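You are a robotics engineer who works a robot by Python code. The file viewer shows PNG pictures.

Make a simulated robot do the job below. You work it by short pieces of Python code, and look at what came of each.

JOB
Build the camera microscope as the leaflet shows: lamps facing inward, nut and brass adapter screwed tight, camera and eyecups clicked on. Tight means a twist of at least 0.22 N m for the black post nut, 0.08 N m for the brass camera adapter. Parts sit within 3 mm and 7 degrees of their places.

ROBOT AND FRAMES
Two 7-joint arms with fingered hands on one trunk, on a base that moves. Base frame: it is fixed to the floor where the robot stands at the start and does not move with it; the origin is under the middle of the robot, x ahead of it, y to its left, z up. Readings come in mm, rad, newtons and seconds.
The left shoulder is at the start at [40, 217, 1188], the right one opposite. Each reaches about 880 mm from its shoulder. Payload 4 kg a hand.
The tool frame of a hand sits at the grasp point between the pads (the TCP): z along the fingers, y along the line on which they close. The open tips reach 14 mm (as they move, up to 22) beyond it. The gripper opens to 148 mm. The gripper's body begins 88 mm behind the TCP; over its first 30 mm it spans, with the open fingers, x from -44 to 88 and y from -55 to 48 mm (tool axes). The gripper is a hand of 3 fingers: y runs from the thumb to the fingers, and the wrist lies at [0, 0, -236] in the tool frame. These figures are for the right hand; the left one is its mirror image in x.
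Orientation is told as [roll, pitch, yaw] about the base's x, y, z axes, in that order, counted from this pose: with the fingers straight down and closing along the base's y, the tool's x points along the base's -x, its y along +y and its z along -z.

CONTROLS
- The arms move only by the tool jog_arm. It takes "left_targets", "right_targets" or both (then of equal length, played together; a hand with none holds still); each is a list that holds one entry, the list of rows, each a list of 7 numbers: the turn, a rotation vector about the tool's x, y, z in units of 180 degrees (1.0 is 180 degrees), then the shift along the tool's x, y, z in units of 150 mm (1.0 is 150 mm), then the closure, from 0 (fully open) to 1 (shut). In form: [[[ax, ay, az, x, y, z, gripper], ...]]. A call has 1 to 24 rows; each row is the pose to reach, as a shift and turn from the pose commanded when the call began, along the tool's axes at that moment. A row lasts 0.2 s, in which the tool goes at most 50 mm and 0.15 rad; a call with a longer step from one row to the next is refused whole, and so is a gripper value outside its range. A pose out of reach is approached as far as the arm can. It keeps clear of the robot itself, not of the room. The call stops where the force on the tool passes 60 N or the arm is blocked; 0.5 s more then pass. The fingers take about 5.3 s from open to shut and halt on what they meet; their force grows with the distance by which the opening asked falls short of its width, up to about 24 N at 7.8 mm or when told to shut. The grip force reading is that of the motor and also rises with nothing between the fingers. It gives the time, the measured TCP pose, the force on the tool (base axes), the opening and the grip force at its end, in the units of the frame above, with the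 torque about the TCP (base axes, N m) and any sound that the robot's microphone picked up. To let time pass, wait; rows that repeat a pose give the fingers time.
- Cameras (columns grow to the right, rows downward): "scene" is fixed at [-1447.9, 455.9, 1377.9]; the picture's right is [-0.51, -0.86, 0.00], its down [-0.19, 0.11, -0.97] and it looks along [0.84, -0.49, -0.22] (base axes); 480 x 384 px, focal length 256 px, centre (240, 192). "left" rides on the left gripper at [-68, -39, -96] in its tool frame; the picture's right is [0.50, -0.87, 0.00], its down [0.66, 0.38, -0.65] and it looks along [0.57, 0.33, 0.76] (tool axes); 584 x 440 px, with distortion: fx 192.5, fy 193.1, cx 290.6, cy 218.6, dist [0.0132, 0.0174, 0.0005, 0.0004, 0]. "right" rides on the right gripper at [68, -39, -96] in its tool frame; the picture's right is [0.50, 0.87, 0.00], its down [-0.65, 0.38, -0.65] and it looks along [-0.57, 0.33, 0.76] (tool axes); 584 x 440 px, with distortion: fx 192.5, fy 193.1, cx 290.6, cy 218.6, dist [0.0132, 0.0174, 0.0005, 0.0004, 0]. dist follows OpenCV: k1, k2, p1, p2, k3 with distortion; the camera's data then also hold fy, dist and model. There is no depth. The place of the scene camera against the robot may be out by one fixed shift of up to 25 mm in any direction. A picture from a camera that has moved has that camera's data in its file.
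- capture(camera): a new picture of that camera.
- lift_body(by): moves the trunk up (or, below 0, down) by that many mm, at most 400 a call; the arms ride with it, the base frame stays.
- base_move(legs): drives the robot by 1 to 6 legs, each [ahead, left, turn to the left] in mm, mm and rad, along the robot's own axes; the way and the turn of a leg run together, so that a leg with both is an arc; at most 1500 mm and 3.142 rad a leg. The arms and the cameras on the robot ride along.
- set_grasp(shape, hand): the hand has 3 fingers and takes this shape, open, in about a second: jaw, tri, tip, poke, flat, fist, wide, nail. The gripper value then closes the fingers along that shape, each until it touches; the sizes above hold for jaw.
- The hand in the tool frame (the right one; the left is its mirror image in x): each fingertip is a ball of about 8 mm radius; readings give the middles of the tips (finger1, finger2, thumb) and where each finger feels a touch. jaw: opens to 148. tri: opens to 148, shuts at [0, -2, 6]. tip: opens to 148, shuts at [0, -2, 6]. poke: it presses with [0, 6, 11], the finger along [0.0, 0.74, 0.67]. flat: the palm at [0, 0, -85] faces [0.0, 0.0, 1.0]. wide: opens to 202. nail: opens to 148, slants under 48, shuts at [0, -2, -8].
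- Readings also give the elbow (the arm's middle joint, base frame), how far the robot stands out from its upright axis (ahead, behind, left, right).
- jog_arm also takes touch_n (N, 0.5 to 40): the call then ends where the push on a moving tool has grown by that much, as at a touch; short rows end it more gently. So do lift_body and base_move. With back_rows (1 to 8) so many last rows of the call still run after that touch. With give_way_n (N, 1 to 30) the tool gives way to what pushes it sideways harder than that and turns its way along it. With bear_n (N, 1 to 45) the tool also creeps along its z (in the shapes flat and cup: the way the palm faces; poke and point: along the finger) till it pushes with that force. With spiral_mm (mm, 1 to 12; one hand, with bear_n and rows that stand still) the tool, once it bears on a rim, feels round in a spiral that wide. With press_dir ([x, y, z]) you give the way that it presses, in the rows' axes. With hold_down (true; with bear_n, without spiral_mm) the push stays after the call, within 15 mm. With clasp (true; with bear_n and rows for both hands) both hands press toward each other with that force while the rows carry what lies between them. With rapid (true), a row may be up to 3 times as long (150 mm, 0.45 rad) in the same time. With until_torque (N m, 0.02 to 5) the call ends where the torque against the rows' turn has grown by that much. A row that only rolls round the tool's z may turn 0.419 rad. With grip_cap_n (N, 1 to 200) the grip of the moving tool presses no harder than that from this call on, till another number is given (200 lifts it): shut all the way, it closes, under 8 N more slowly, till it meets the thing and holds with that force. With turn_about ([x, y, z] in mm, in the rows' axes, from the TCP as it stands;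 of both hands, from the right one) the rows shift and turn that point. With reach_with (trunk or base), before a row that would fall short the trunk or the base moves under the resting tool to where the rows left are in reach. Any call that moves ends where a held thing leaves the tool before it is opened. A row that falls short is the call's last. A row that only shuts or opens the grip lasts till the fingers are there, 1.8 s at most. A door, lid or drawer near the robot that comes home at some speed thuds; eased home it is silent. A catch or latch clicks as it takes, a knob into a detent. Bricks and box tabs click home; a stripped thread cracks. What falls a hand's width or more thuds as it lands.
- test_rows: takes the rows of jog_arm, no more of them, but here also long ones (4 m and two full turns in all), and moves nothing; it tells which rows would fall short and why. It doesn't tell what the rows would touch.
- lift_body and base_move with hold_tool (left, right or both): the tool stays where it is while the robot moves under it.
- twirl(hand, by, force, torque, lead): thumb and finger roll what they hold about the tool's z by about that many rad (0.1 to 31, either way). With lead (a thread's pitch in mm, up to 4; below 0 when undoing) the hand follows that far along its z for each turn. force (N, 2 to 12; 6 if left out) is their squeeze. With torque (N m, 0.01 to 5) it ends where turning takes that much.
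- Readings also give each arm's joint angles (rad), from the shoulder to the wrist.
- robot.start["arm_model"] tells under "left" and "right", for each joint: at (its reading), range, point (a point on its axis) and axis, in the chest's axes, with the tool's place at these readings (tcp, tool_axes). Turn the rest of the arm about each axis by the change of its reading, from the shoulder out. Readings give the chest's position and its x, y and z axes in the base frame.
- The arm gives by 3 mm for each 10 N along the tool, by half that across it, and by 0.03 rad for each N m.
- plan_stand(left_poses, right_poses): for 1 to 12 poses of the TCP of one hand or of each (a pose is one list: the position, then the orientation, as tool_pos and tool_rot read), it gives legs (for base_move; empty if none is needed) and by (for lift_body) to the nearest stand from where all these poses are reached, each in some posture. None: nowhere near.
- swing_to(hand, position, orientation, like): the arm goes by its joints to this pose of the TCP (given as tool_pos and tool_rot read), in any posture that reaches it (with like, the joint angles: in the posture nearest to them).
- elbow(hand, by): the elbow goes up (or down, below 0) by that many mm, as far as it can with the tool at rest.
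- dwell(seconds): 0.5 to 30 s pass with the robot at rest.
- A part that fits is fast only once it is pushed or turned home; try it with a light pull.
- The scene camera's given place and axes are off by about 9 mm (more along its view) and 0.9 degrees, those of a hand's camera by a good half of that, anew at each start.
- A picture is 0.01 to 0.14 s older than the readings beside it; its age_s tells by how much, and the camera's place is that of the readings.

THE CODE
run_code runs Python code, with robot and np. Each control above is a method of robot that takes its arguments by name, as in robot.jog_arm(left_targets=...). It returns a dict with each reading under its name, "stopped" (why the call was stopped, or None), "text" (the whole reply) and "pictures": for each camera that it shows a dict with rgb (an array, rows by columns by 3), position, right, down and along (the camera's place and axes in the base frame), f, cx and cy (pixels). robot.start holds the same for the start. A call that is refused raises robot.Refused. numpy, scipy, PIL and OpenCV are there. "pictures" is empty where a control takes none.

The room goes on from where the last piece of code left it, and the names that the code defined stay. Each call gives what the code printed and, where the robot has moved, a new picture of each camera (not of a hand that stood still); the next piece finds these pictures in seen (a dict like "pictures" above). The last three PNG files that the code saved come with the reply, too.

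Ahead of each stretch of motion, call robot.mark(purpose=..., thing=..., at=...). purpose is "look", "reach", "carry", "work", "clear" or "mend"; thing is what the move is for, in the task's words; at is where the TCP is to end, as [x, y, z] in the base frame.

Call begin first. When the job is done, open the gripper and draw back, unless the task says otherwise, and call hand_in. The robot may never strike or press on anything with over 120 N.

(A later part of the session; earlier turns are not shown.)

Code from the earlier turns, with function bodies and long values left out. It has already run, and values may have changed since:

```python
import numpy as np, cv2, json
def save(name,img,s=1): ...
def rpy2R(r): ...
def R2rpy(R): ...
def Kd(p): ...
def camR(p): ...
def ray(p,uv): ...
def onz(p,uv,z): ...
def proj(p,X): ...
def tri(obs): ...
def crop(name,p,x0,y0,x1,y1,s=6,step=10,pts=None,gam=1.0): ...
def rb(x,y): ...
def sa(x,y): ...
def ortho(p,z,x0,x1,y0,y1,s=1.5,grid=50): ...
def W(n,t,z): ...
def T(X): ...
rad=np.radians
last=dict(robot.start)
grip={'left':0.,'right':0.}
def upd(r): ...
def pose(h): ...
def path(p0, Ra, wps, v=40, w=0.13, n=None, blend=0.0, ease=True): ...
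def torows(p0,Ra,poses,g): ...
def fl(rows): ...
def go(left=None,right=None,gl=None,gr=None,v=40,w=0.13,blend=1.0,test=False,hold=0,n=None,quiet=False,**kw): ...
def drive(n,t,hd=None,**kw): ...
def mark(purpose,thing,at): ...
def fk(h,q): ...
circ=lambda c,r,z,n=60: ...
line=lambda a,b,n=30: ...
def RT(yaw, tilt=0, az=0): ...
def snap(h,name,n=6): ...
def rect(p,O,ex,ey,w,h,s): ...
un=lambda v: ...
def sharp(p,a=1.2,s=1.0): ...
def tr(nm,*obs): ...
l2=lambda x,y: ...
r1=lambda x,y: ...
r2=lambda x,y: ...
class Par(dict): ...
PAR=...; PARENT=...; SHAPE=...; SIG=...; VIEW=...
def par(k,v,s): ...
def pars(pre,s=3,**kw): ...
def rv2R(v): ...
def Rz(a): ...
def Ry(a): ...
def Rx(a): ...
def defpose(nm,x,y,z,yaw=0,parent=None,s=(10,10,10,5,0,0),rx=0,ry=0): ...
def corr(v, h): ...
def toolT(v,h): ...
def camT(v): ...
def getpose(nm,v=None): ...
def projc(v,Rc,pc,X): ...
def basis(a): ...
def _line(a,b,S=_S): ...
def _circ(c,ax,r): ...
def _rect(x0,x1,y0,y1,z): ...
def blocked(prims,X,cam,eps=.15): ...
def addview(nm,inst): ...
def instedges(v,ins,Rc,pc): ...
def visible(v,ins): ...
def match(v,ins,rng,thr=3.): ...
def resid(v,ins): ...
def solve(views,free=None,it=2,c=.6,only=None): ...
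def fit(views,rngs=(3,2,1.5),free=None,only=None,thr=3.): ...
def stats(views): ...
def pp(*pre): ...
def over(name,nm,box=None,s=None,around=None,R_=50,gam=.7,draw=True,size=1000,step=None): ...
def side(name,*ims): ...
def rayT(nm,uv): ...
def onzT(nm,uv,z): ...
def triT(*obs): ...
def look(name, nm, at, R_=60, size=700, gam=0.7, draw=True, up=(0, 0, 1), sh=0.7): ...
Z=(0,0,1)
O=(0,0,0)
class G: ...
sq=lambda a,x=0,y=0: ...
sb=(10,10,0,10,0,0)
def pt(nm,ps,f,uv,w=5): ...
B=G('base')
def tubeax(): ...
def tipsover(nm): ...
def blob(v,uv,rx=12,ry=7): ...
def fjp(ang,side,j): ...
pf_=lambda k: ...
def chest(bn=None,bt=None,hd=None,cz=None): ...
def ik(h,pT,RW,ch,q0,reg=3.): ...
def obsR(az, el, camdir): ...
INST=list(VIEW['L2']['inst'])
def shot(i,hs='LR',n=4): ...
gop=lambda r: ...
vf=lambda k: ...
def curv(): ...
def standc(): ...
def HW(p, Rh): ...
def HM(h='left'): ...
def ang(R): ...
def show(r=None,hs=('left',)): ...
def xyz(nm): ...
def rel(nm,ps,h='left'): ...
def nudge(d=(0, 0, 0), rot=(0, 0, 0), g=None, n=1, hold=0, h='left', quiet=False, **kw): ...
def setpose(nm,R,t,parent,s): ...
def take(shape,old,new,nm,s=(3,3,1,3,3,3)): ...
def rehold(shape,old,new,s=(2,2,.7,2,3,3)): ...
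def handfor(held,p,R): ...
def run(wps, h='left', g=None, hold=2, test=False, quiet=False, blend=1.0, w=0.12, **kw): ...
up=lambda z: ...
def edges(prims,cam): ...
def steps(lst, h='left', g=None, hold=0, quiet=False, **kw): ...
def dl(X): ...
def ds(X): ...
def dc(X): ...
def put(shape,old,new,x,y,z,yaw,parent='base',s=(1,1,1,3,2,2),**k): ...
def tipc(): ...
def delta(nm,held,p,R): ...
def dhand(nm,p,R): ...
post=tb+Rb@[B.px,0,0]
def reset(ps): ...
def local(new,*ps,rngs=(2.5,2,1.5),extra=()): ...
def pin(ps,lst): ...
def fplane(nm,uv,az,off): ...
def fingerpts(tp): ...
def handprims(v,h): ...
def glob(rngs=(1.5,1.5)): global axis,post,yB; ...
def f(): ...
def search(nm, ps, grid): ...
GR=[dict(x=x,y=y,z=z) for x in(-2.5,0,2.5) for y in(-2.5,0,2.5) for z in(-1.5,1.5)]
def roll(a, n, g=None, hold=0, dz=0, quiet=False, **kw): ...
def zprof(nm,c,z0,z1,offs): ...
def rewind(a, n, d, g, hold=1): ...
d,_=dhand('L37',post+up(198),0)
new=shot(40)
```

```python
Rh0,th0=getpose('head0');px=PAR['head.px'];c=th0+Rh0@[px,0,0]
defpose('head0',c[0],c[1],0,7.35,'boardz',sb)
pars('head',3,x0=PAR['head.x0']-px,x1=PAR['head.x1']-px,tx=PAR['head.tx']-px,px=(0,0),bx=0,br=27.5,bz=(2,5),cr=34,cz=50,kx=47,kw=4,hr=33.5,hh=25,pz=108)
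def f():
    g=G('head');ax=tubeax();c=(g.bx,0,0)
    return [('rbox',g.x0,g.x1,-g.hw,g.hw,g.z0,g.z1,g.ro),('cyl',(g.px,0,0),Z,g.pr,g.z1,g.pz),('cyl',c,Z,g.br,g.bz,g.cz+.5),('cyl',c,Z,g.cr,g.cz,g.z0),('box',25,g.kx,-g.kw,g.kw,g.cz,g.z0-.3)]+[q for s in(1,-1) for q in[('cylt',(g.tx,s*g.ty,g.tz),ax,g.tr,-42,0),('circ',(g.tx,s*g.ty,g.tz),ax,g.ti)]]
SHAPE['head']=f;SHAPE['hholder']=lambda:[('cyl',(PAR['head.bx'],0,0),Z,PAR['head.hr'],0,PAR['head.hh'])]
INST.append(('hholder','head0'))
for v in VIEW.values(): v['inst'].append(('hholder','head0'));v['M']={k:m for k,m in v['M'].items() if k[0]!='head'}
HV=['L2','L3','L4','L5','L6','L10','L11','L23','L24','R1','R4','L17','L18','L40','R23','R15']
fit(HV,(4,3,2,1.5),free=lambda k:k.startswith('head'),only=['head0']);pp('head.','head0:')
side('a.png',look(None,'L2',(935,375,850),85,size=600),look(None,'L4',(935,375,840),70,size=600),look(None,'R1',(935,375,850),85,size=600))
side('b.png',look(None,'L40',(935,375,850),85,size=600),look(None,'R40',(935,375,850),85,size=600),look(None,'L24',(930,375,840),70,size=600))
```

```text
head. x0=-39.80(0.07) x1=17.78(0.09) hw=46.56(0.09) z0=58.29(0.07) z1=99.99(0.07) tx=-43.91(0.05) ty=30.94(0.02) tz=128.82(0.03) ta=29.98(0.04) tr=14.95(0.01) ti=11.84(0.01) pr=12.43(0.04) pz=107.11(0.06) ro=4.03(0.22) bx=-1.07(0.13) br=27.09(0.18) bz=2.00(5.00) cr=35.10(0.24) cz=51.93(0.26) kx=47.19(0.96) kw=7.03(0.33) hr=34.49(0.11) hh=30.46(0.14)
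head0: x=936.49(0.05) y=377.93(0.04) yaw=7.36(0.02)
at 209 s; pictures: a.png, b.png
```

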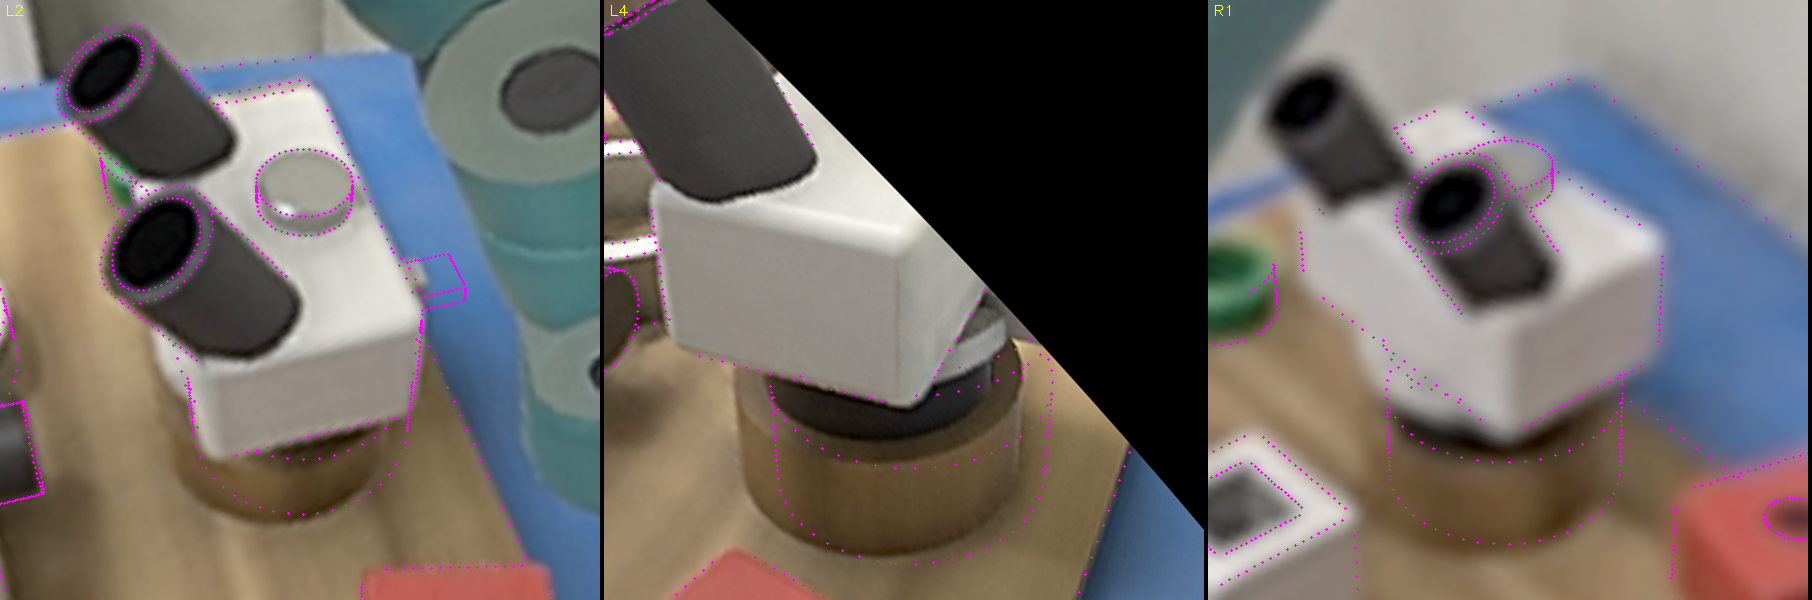

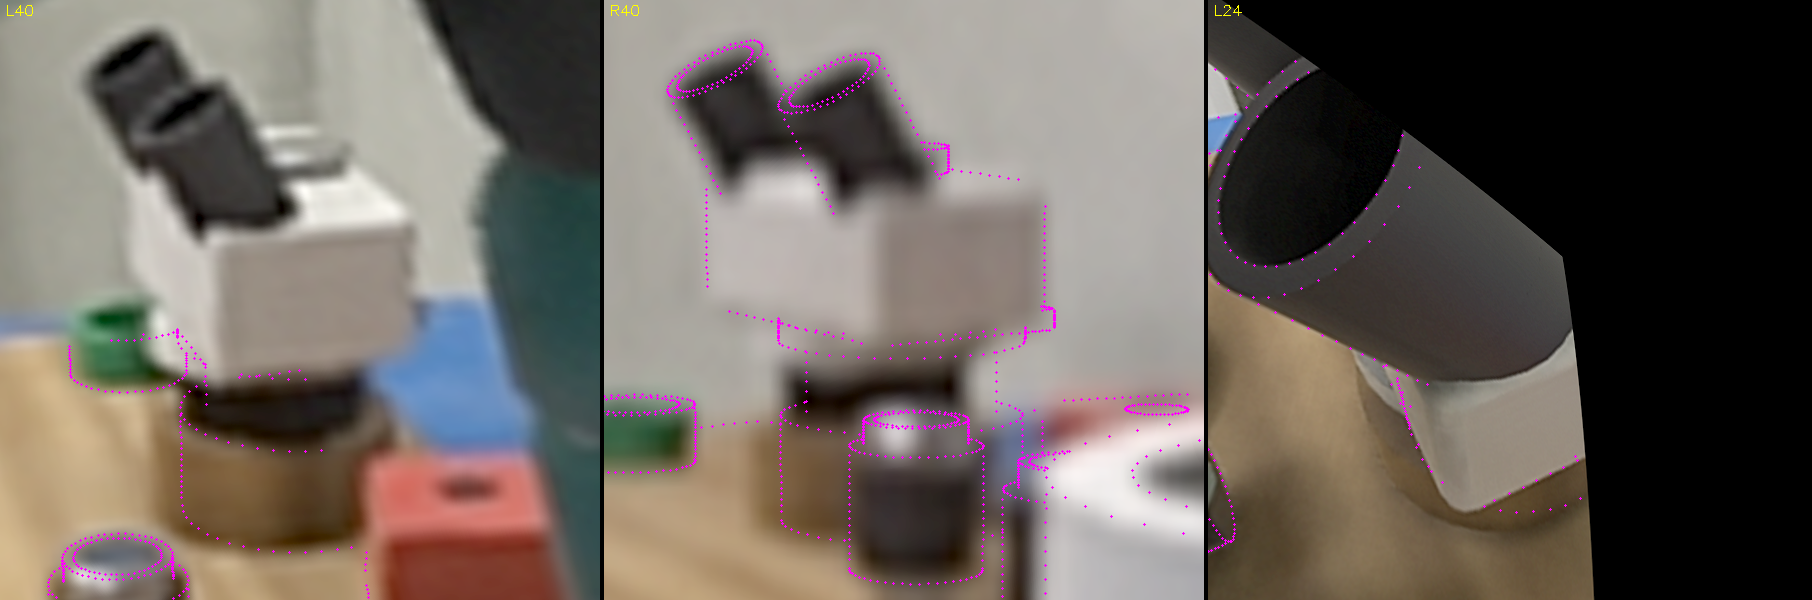

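```python
Rh0,th0=getpose('head0');c=th0+Rh0@[-8,0,0]
defpose('head0',c[0],c[1],0,7.35,'boardz',sb)
pars('head',3,x0=-31.8,x1=25.8,tx=-35.9,px=8,bx=(0,0),br=27.5,cr=35,cz=48,kx=44,kw=4,hr=34.5,hh=30,kz0=49,kz1=56)
def f():
    g=G('head');ax=tubeax();c=O
    return [('rbox',g.x0,g.x1,-g.hw,g.hw,g.z0,g.z1,g.ro),('cyl',(g.px,0,0),Z,g.pr,g.z1,g.pz),('cyl',c,Z,g.br,g.bz,g.cz+.5),('cyl',c,Z,g.cr,g.cz,g.z0),('box',25,g.kx,-g.kw,g.kw,g.kz0,g.kz1)]+[q for s in(1,-1) for q in[('cylt',(g.tx,s*g.ty,g.tz),ax,g.tr,-42,0),('circ',(g.tx,s*g.ty,g.tz),ax,g.ti)]]
SHAPE['head']=f
fit(HV,(3,2,1.5),free=lambda k:k.startswith('head'),only=['head0']);pp('head.','head0:')
side('a.png',look(None,'L2',(935,375,850),85,size=600),look(None,'L4',(935,375,840),70,size=600),look(None,'R40',(935,375,850),85,size=600))
```

```text
head. x0=-29.93(0.06) x1=27.64(0.08) hw=46.55(0.09) z0=58.26(0.07) z1=99.98(0.07) tx=-34.03(0.04) ty=30.94(0.02) tz=128.82(0.03) ta=29.98(0.04) tr=14.95(0.01) ti=11.84(0.01) px=9.87(0.07) pr=12.43(0.04) pz=107.11(0.06) ro=3.98(0.22) br=28.05(0.09) bz=2.03(5.00) cr=33.90(0.08) cz=50.18(0.09) kx=44.06(0.50) kw=3.65(1.17) hr=35.83(0.04) hh=30.19(0.07) kz0=50.09(0.91) kz1=54.79(1.46)
head0: x=926.69(0.04) y=376.66(0.04) yaw=7.36(0.02)
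at 209 s; pictures: a.png
```

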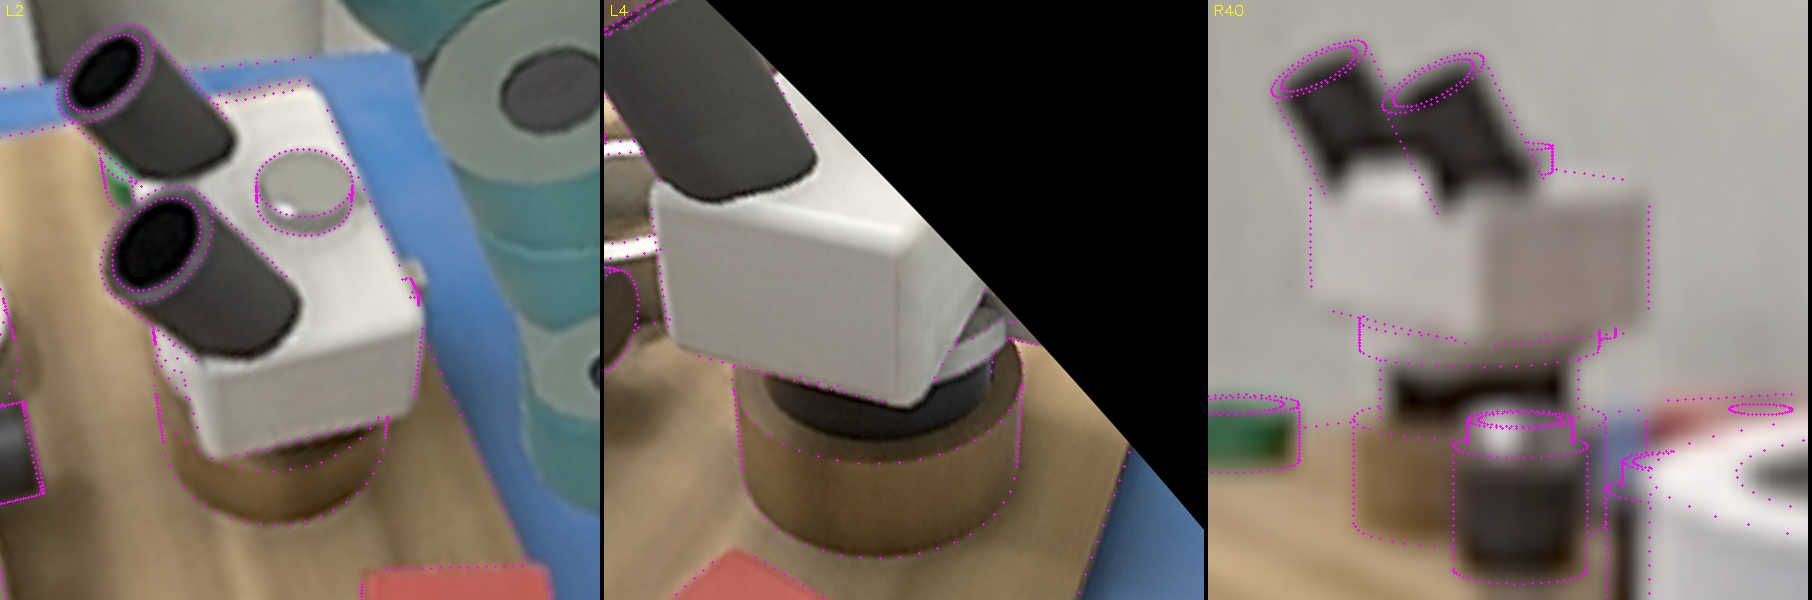

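```python
def sdf(prims,X):
    d=np.full(len(X),1e9)
    for q in prims:
        if q[0] in('box','boxt','obox','rbox'):
            lo=np.array(q[1:7:2],float);hi=np.array(q[2:7:2],float);x=np.abs(X-(lo+hi)/2)-(hi-lo)/2
            d=np.minimum(d,np.linalg.norm(np.maximum(x,0),axis=1)+np.minimum(x.max(1),0))
        elif q[0] in('cyl','cylt','cyls','ocyl'):
            c,ax,r,l0,l1=q[1:];a=un(ax);y=X-c;l=y@a;x=np.stack([np.linalg.norm(y-l[:,None]*a,axis=1)-r,np.abs(l-(l0+l1)/2)-(l1-l0)/2],1)
            d=np.minimum(d,np.linalg.norm(np.maximum(x,0),axis=1)+np.minimum(x.max(1),0))
    return d
def handpts(r):
    out=[]
    for az in(30,150,-90):
        tp,d,k,b=fingerpts(Rz(rad(az))@[r,0,-6]);X=np.vstack([np.linspace(tp,d,6),np.linspace(d,k,8),np.linspace(k,b,10)]);out.append((X,np.r_[np.linspace(8,9.5,6),np.linspace(9.5,11,8),np.full(10,11.5)]))
    out.append((np.array([Rz(rad(-30))@[88,0,111]]),np.array([19.])));out.append((np.array([[0,0,136.]]),np.array([52.])))
    return out
def clear(p,Rh,r,insts):
    if np.isscalar(Rh): Rh=Rz(rad(Rh))
    o=[]
    for X,rr in handpts(r):
        X=X@Rh.T+p;m=1e9
        for s,ps in insts:
            R,t=getpose(ps) if isinstance(ps,str) else ps;m=min(m,(sdf(SHAPE[s](),(X-t)@R)-rr).min())
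        o.append(round(float(m),1))
    return o
Rh0,th0=getpose('head0')
for yc in(-17,-20,-23,-26):
    print(yc,'closed',clear(th0+Rh0@[-1.2,yc,90],Rh0,42.6,[('head','head0')]),'descent',np.min([clear(th0+Rh0@[-1.2,yc,z],Rh0,50,[('head','head0')]) for z in range(90,170,4)],0))
```

```text
-17 closed [0.1, 0.2, 5.1, 93.5, 40.7] descent [ 6.5  2.3 12.5 93.5 40.7]
-20 closed [0.1, 0.2, 8.1, 93.9, 40.4] descent [ 6.5  4.3 15.5 93.9 40.4]
-23 closed [0.1, 0.2, 11.1, 94.4, 40.2] descent [ 6.5  6.3 18.5 94.4 40.2]
-26 closed [0.1, 0.2, 14.1, 95.0, 40.0] descent [ 6.5  6.6 21.5 95.  40. ]
at 209 s; pictures: none, as the robot has not moved
```

```python
mark('clear','black post nut',pose('left')[0]+up(45))
r=upd(robot.set_grasp(shape='jaw',hand='left'));grip['left']=0.;show(r)
p,R=HM();gh=th0+Rh0@[-1.2,-21,90]
wp=[(p+up(45),R,20,gop(50)),((820,0,1050),-30,45),(gh+[-12,-45,105],3,42),(gh+up(68),Rh0,25)]
if last['left_grip_width']>100 and run(wp,test=True):
    mark('reach','microscope head',HW(gh,Rh0)[0]);r=run(wp,hold=3)
    put('arm','arm','armF',100,0,100,-1,s=(1,1,1,3,1,1))
    new=shot(41);local(new,'head0','armF');print(rel(new[0],'head0')[1])
    side('a.png',over(None,'L41',(170,80,400,300),4),look(None,'R41',(740,-240,900),150,850))
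```

```text
t 209.7 stopped: None
  left [ 801.2 -241.   993.8] yaw,rx,ry [-56.45  -0.09   0.35] F [-1.1 -0.3  0.2] Tq [ 0.02 -0.02  0.  ] w 136.9 gf 0.0 
    q [1.876, 0.288, -1.962, 1.346, -1.691, 1.616, -1.552] tips [[-67.2, 38.9, 7.5], [66.8, 39.3, 7.5], [-0.2, -77.9, 7.3]]
21 rows: every row is in reach
t 215.1 stopped: None
  left [929.7 356.4 944.4] yaw,rx,ry [ 7.49 -0.13  0.1 ] F [-0.5  0.6 -1. ] Tq [ 0.02 -0.01  0.01] w 82.4 gf 0.1 
    q [2.025, 1.442, -2.135, 1.25, -2.032, 1.782, -1.681] tips [[-43.1, 25.6, 5.4], [41.9, 24.9, 5.3], [-0.1, -50.2, 6.2]]
   left_mean force : [0.04, 0.05, -0.13]
   right_mean force : [-0.18, 0.08, 0.21]
   left joints allow a turn about the tool's z of : [1.222, -4.712]
L41 [-0.63 -1.93 -0.82 -0.06 -0.06 -0.1 ] table 0.10, board 0.15, epA0 0.41, epB0 0.49, cam0 0.22, cupA0 0.34, cupB0 0.41, brass0 0.24, lampA0 0.33, lampB0 0.29, head0 0.28, head0 0.17
R41 [ 0.18 -0.5  -0.42  0.06  0.08 -0.15] table 0.35, board 0.15, leaf 0.14, base 0.15, nutB 0.31, epA0 0.45, epB0 0.30, cam0 0.58, cupA0 0.26, cupB0 0.36, brass0 0.49, blue 0.34, lampA 0.15, lampB 0.27, armF 0.22, head0 0.28, head0 0.42
hand [929.07 354.49 943.58] [ 7.39 -0.19  0.03]
head0 world [926.77 376.63 786.39] [7.02 0.   0.  ]
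head0: x=926.77(0.08) y=376.63(0.09) yaw=7.02(0.12)
armF world [ 801.86 -240.87  897.95] [-2.03 -0.07 -0.1 ]
armF: x=100.64(0.49) y=0.31(0.55) z=99.73(0.33) yaw=-1.15(0.31) rx=-0.07(0.31) ry=-0.10(0.18)
[   0.737   22.743 -157.116]
at 215 s; pictures: scene, left, a.png
```

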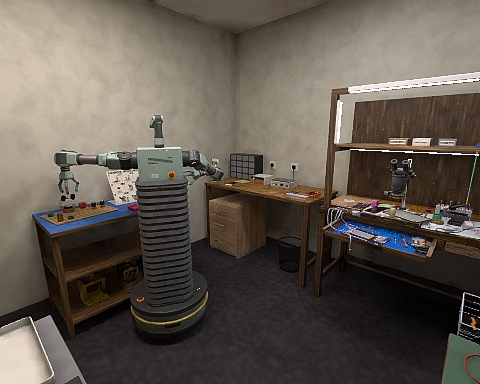

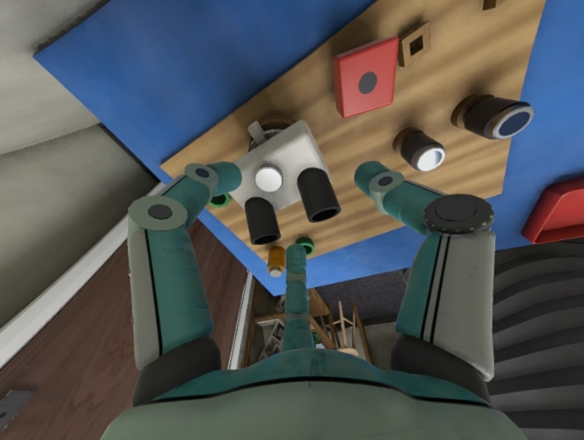

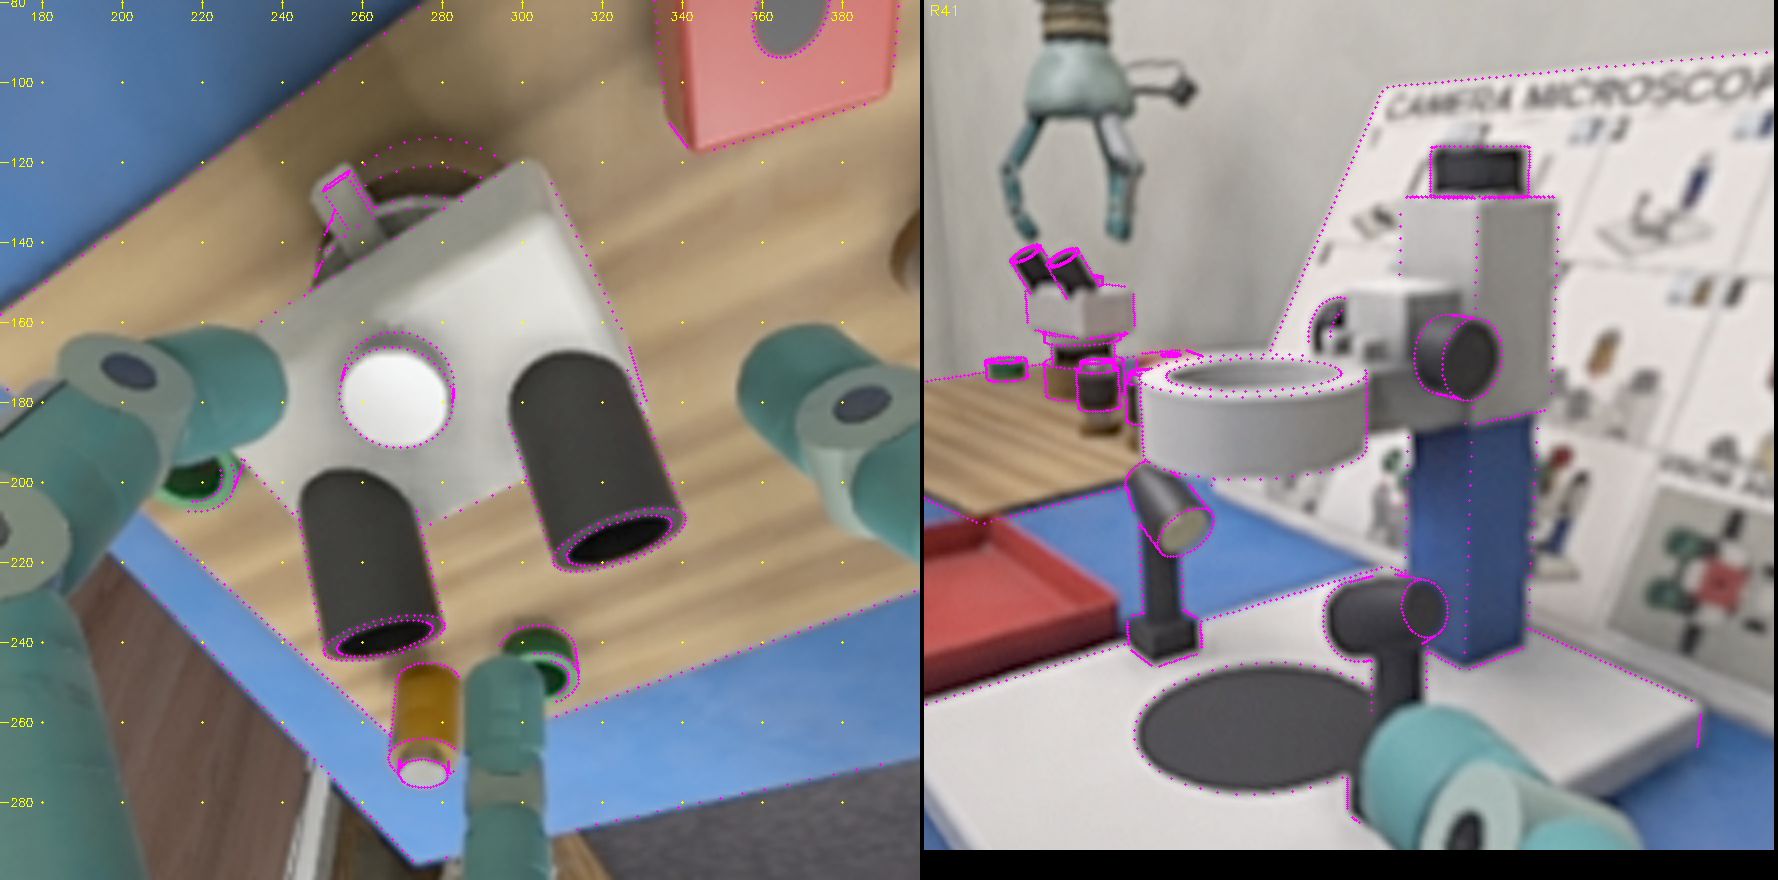

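```python
d,ro=dhand('L41',gh,7.2);print(d,ro)
r=steps([(d*[1,1,.15],ro,2),(d,ro,12)],hold=1,touch_n=4)
new=shot(42,'L');local(new);print(rel(new[0],'head0')[1])
d,ro=dhand('L42',gh,7.2);print(d,ro)
if not r['stopped'] and np.abs(d).max()<4:
    r=nudge(d*.5,g=1,hold=8,grip_cap_n=24)
    take('head','head0','headh','L42',s=(3,3,3,3,3,3))
    new=shot(43,'L');search('L43','headh',[{}]+GR);local(new,'headh')
    over('a.png','L43',(170,110,400,340),4,gam=.6)
```

```text
[ -0.87    1.187 -67.188] [ 0.187 -0.035 -0.191]
t 218.6 stopped: None
  left [927.4 359.  877.7] yaw,rx,ry [ 7.09 -0.1  -0.13] F [-0.1  0.9 -0.1] Tq [ 0.04 -0.02 -0.03] w 82.4 gf 0.1 
    q [1.819, 1.424, -2.136, 1.23, -1.869, 1.518, -1.588] tips [[-43.1, 25.6, 5.4], [41.9, 24.9, 5.3], [-0.1, -50.2, 6.2]]
   left joints allow a turn about the tool's z of : [1.396, -4.538]
L42 [-0.33 -0.32  0.9  -0.07 -0.06 -0.07] table 0.10, board 0.26, epA0 0.21, epB0 0.30, cam0 0.23, cupA0 0.44, brass0 0.28, head0 0.25, lampB0 0.27, head0 0.12
hand [927.05 358.73 878.6 ] [ 7.03 -0.17 -0.19]
[  1.645  18.097 -92.154]
[ 1.141 -3.052 -2.208] [0.166 0.188 0.173]
t 220.9 stopped: None
  left [927.6 355.2 876.6] yaw,rx,ry [ 7.09 -0.1  -0.13] F [-0.3 -2.3 -0.9] Tq [-0.03 -0.01  0.01] w 54.6 gf 23.7 
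    q [1.813, 1.421, -2.136, 1.23, -1.864, 1.511, -1.583] tips [[-34.3, 16.9, 5.2], [33.8, 16.0, 5.2], [0.3, -26.8, 4.5]]
   left_mean force : [0.28, -0.77, 0.12]
   left_touch : [[-28.8, 16.3, 4.8], [29.4, 16.6, 5.2], [0.0, -21.7, 4.3]]
   right_mean force : [0.1, 0.17, 0.02]
   left joints allow a turn about the tool's z of : [1.396, -4.538]
scores [129, 127, 126, 121, 118, 116, 115, 115, 96, 93, 87, 74, 73, 72, 71, 63, 63, 60, 55]
L43 [ 1.05 -1.41 -0.59 -0.01  0.03 -0.01] table 0.15, board 0.30, epA0 0.30, epB0 0.35, cam0 0.21, brass0 0.24, lampB0 0.23, head0 0.11, headh 0.55
hand [928.67 353.78 876.01] [ 7.08 -0.11 -0.1 ]
headh world [926.65 374.5  785.31] [ 6.2   1.28 -0.19]
headh: x=0.41(0.50) y=21.00(0.61) z=-90.66(0.28) yaw=-0.88(0.38) rx=1.36(0.39) ry=-0.26(0.35)
at 221 s; pictures: scene, left, a.png
```

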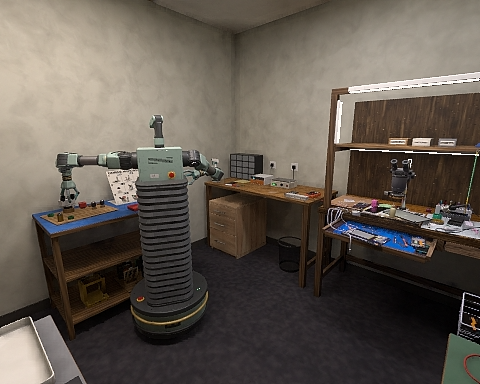

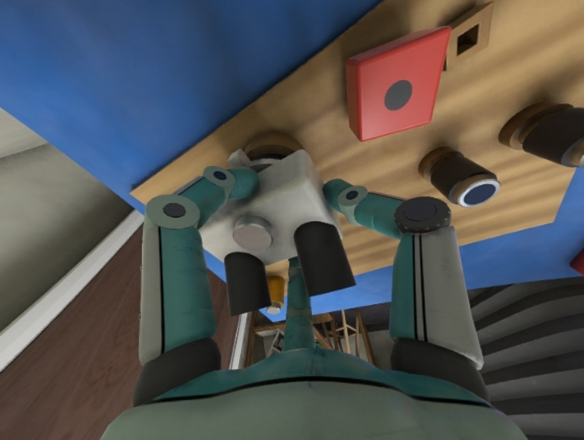

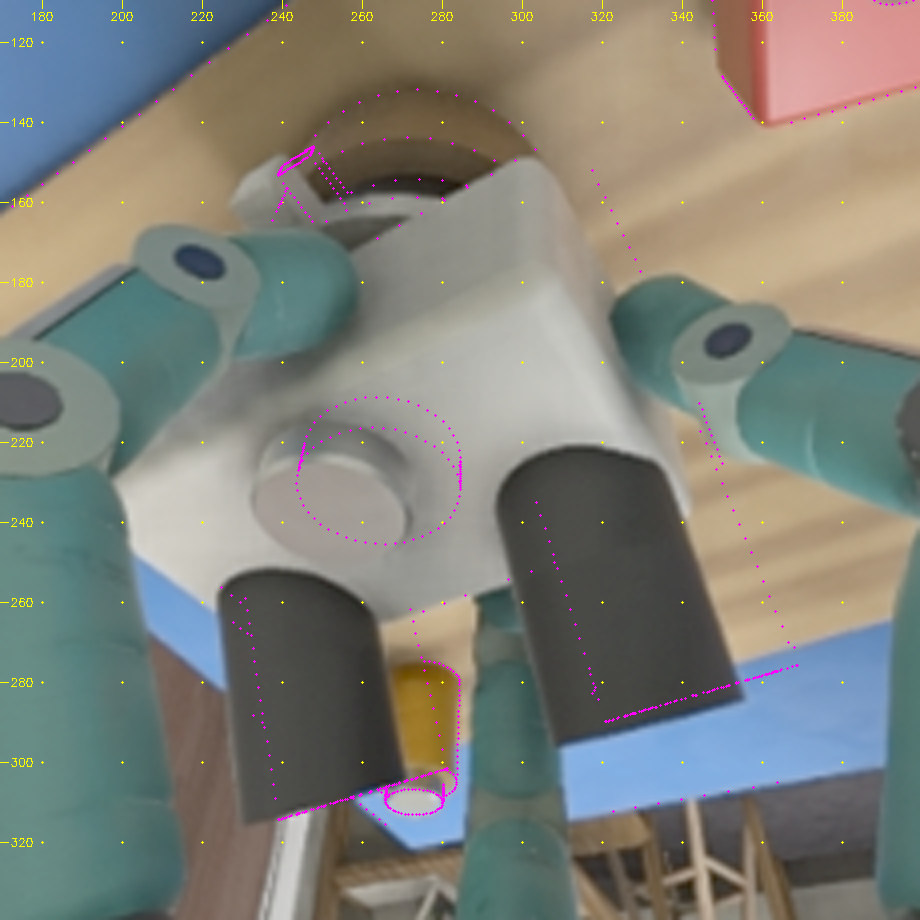

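```python
def search2(nms,ps,n=40,st=3.,sr=2.,seed=0):
    x0={k:PAR[k] for k in PAR if k.startswith(ps+':')};res=[];rg=np.random.default_rng(seed)
    for i in range(n):
        PAR.update(x0 if i<n*.6 or not res else max(res,key=lambda x:x[0])[1])
        if i:
            R,t=getpose(ps);dR=rv2R(rad(rg.normal(0,sr,3))*[SIG[ps+':rx']>0,SIG[ps+':ry']>0,.5*(SIG[ps+':yaw']>0)]);t=(dR@t if PARENT[ps]=='left' else t)+rg.normal(0,st,3)*[1,1,.5];a=ang(dR@R)
            for k,v_ in zip(('x','y','z','yaw','rx','ry'),(*t,*a)):
                if SIG[ps+':'+k]>0: PAR[ps+':'+k]=v_
        fit(nms,(5,3,2,1.5),free=lambda k:k.startswith(ps+':'),only=[ps]);sc=0
        for nm in nms:
            for ins in VIEW[nm]['M']:
                if ins[1]==ps: r,w=resid(VIEW[nm],ins);sc+=np.sum(w*w*np.exp(-(r/.5)**2))
        res.append((sc,{k:PAR[k] for k in x0}))
    res.sort(key=lambda x:-x[0]);PAR.update(res[0][1]);print('scores',[round(x[0]) for x in res[:12]])
search2(['L43'],'headh');local(new,'headh')
over('a.png','L43',(170,110,400,340),4,gam=.6)
```

```text
scores [559, 556, 556, 555, 554, 480, 395, 271, 257, 256, 215, 200]
L43 [ 1.06 -1.42 -0.58 -0.    0.03 -0.01] table 0.16, board 0.29, epA0 0.27, epB0 0.35, cam0 0.21, brass0 0.23, lampB0 0.24, head0 0.23, headh 0.27
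hand [928.68 353.78 876.02] [ 7.08 -0.1  -0.1 ]
headh world [926.7  376.38 787.17] [ 7.27 -1.9  -0.18]
headh: x=0.69(0.25) y=22.85(0.23) z=-88.80(0.11) yaw=0.19(0.16) rx=-1.79(0.14) ry=0.14(0.15)
at 221 s; pictures: a.png
```

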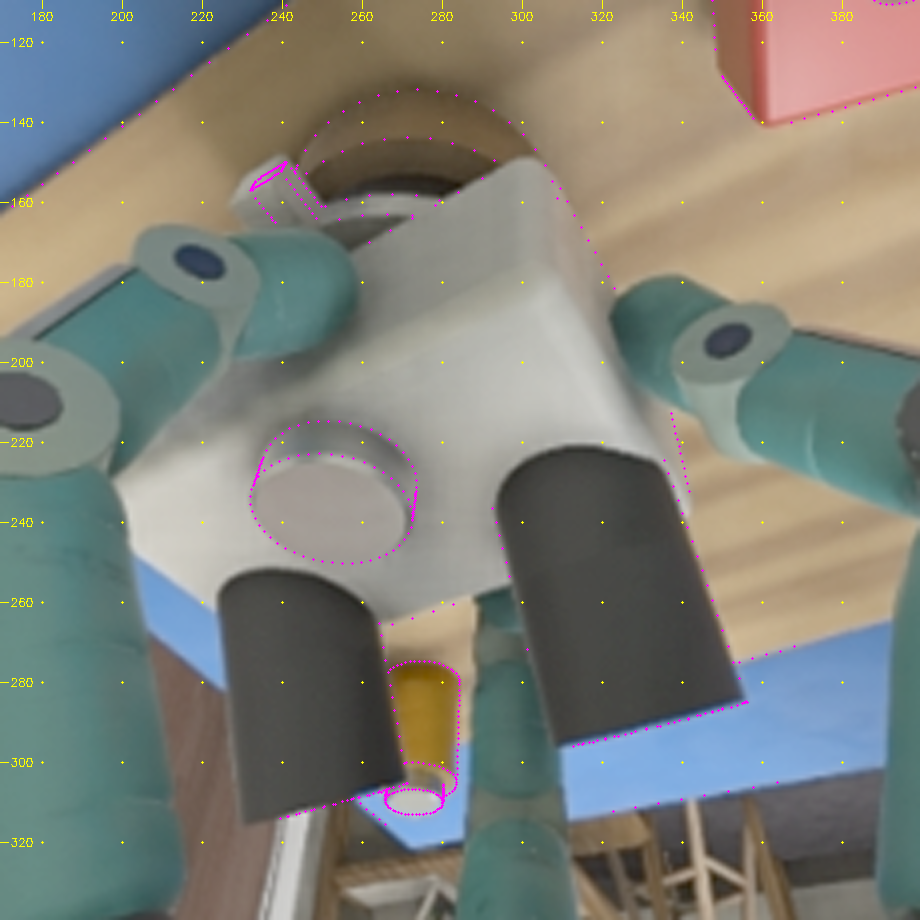

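```python
Ra_,ta_=getpose('armF');ring=ta_+Ra_@[-100,0,25];print(ring)
mark('carry','microscope head',HW(ring+[0,-25,40],0)[0])
r=steps([((0,-2,3),(1.2,0,0),2),((0,-2,45),(1.2,0,0),8)],hold=1)
rehold('head','headh','headh2',s=(3,3,3,3,3,3));new=shot(44,'L');search2(new,'headh2',25);local(new,'headh2')
over('a.png','L44',(170,110,400,340),4,gam=.6)
```

```text
[ 701.878 -237.284  922.775]
t 223.7 stopped: None
  left [927.9 353.3 920. ] yaw,rx,ry [7.26 1.31 0.11] F [-0.1 -0.4 -6.9] Tq [-0.2  -0.05  0.04] w 52.4 gf 24.7 
    q [1.936, 1.436, -2.11, 1.274, -2.014, 1.703, -1.62] tips [[-34.5, 18.5, 5.0], [33.1, 18.0, 4.5], [-0.7, -23.6, 2.3]]
   left_touch : [[-28.4, 17.5, 4.1], [28.9, 18.1, 5.5], [0.6, -18.9, 4.1]]
   left joints allow a turn about the tool's z of : [1.396, -4.538]
scores [608, 597, 406, 399, 377, 337, 327, 320, 293, 228, 216, 215]
L44 [ 0.29 -1.35 -1.55 -0.05  0.03  0.03] table 0.21, board 0.21, epA0 0.33, epB0 0.42, cam0 0.20, brass0 0.32, lampB0 0.21, head0 0.09, headh2 0.28
hand [928.16 351.98 918.45] [7.3  1.27 0.14]
headh2 world [926.74 373.65 828.61] [ 7.7  -5.29 -0.2 ]
headh2: x=1.31(0.16) y=19.67(0.21) z=-90.31(0.11) yaw=0.40(0.14) rx=-6.55(0.12) ry=0.50(0.11)
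at 224 s; pictures: scene, left, a.png
```

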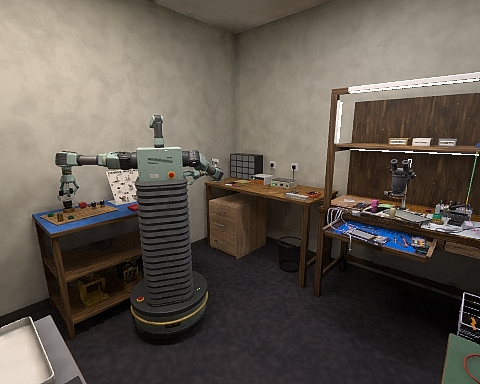

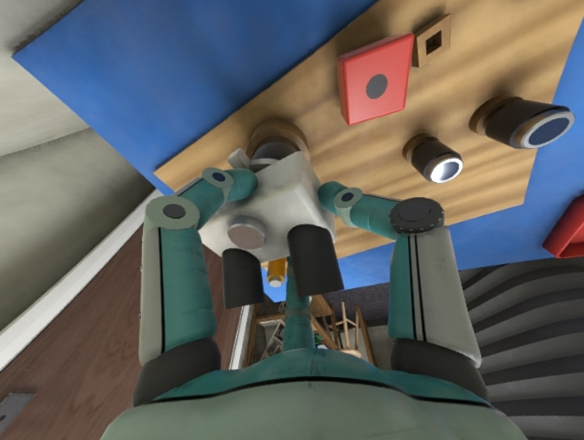

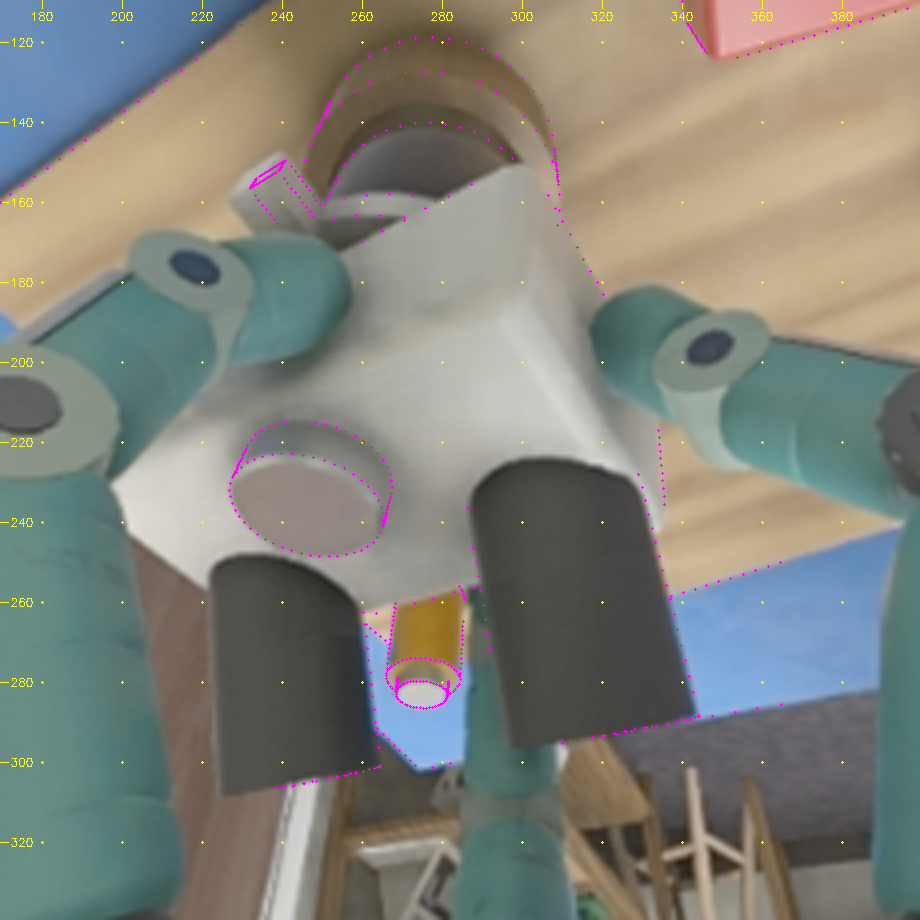

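```python
p,R=HM();yA=ang(Ra_)[0];p1,R1_=handfor('headh2',ring+up(9),Rx(rad(.8))@Rz(rad(yA)));print(p1,ang(R1_))
wp=[(p+[-15,-10,50],R,20),((760,90,1030),Rx(rad(5))@Rz(rad(2)),38),(p1+[0,70,18],R1_,38),(p1+up(12),R1_,25),(p1,R1_,6)]
if run(wp,test=True):
    r=run(wp,hold=3)
    rehold('head','headh2','headh3',s=(3,3,3,3,3,3));new=shot(45);local(new,'headh3',rngs=(1.5,));reset('headh3');search2(new,'headh3',25);local(new,'headh3','armF')
    side('a.png',over(None,'L45',(170,70,380,330),4),look(None,'R45',ring+[0,0,50],100,size=1000))
```

```text
[ 698.527 -268.226 1018.813] [-2.437  7.324 -0.779]
27 rows: every row is in reach
t 231.5 stopped: None
  left [ 697.7 -266.5 1019. ] yaw,rx,ry [-2.32  7.3  -0.93] F [-0.9 -0.5 -6. ] Tq [-0.21 -0.01 -0.02] w 51.2 gf 24.3 
    q [1.845, 0.143, -1.756, 1.47, -1.901, 1.932, -0.429] tips [[-33.9, 19.0, 4.9], [33.1, 18.0, 4.5], [-0.4, -24.8, 5.4]]
   left_mean force : [-0.03, -0.03, -6.99]
   left_touch : [[-28.9, 17.9, 4.5], [29.2, 19.1, 4.9], [-0.1, -18.2, 5.4]]
   right_mean force : [0.0, 0.09, 0.11]
   left joints allow a turn about the tool's z of : [2.443, -3.84]
L45 [-0.65 -0.23 -0.51  0.04  0.11  0.11] table 0.24, board 0.18, leaf 0.12, base 0.17, nutB 0.78, epA0 0.29, epB0 0.32, cam0 0.54, cupA0 0.25, cupB0 0.40, brass0 0.41, blue 0.18, armF 0.32, lampA 0.46, lampB0 0.24, head0 0.16, headh3 0.76
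R45 [ 0.46 -0.67 -0.03 -0.03 -0.06 -0.07] table 0.39, board 0.17, leaf 0.16, base 0.15, nutB 0.34, epA0 0.50, epB0 0.42, cam0 0.73, cupA0 0.22, cupB0 0.37, brass0 0.49, blue 0.28, armF 0.28, lampA 0.21, lampB 0.30, head0 0.41, headh3 0.56
hand [ 697.03 -266.78 1018.49] [-2.22  7.34 -0.81]
headh3 world [ 700.95 -233.84  930.82] [-1.12  2.06 -0.46]
headh3: x=1.82(0.16) y=21.55(0.19) z=-91.22(0.12) yaw=1.11(0.14) rx=-5.29(0.12) ry=0.15(0.09)
scores [905, 905, 901, 888, 885, 877, 877, 813, 806, 781, 776, 773]
L45 [-1.19 -0.48 -0.74  0.06  0.02  0.09] table 0.22, board 0.15, leaf 0.12, base 0.18, nutB 0.21, epA0 0.31, epB0 0.34, cam0 0.67, cupA0 0.25, cupB0 0.37, brass0 0.39, blue 0.36, lampA 0.32, lampB 0.69, lampB0 0.28, head0 0.12, armF 0.30, headh3 0.31
R45 [ 0.54 -0.68  0.04 -0.03 -0.04 -0.07] table 0.39, board 0.17, leaf 0.15, base 0.15, nutB 0.33, epA0 0.52, epB0 0.41, cam0 0.52, cupA0 0.23, cupB0 0.37, brass0 0.49, blue 0.27, lampA 0.21, lampB 0.28, head0 0.37, armF 0.26, headh3 0.30
hand [ 696.48 -267.03 1018.26] [-2.23  7.36 -0.9 ]
headh3 world [ 700.82 -235.85  930.26] [-2.41  1.85 -0.39]
headh3: x=2.17(0.12) y=19.74(0.16) z=-91.33(0.09) yaw=-0.17(0.12) rx=-5.52(0.10) ry=0.29(0.08)
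armF world [ 801.09 -241.02  897.37] [-1.74 -0.07  0.39]
armF: x=99.88(0.09) y=0.14(0.09) z=99.15(0.19) yaw=-0.85(0.06) rx=-0.08(0.07) ry=0.39(0.10)
at 231 s; pictures: scene, left, a.png
```

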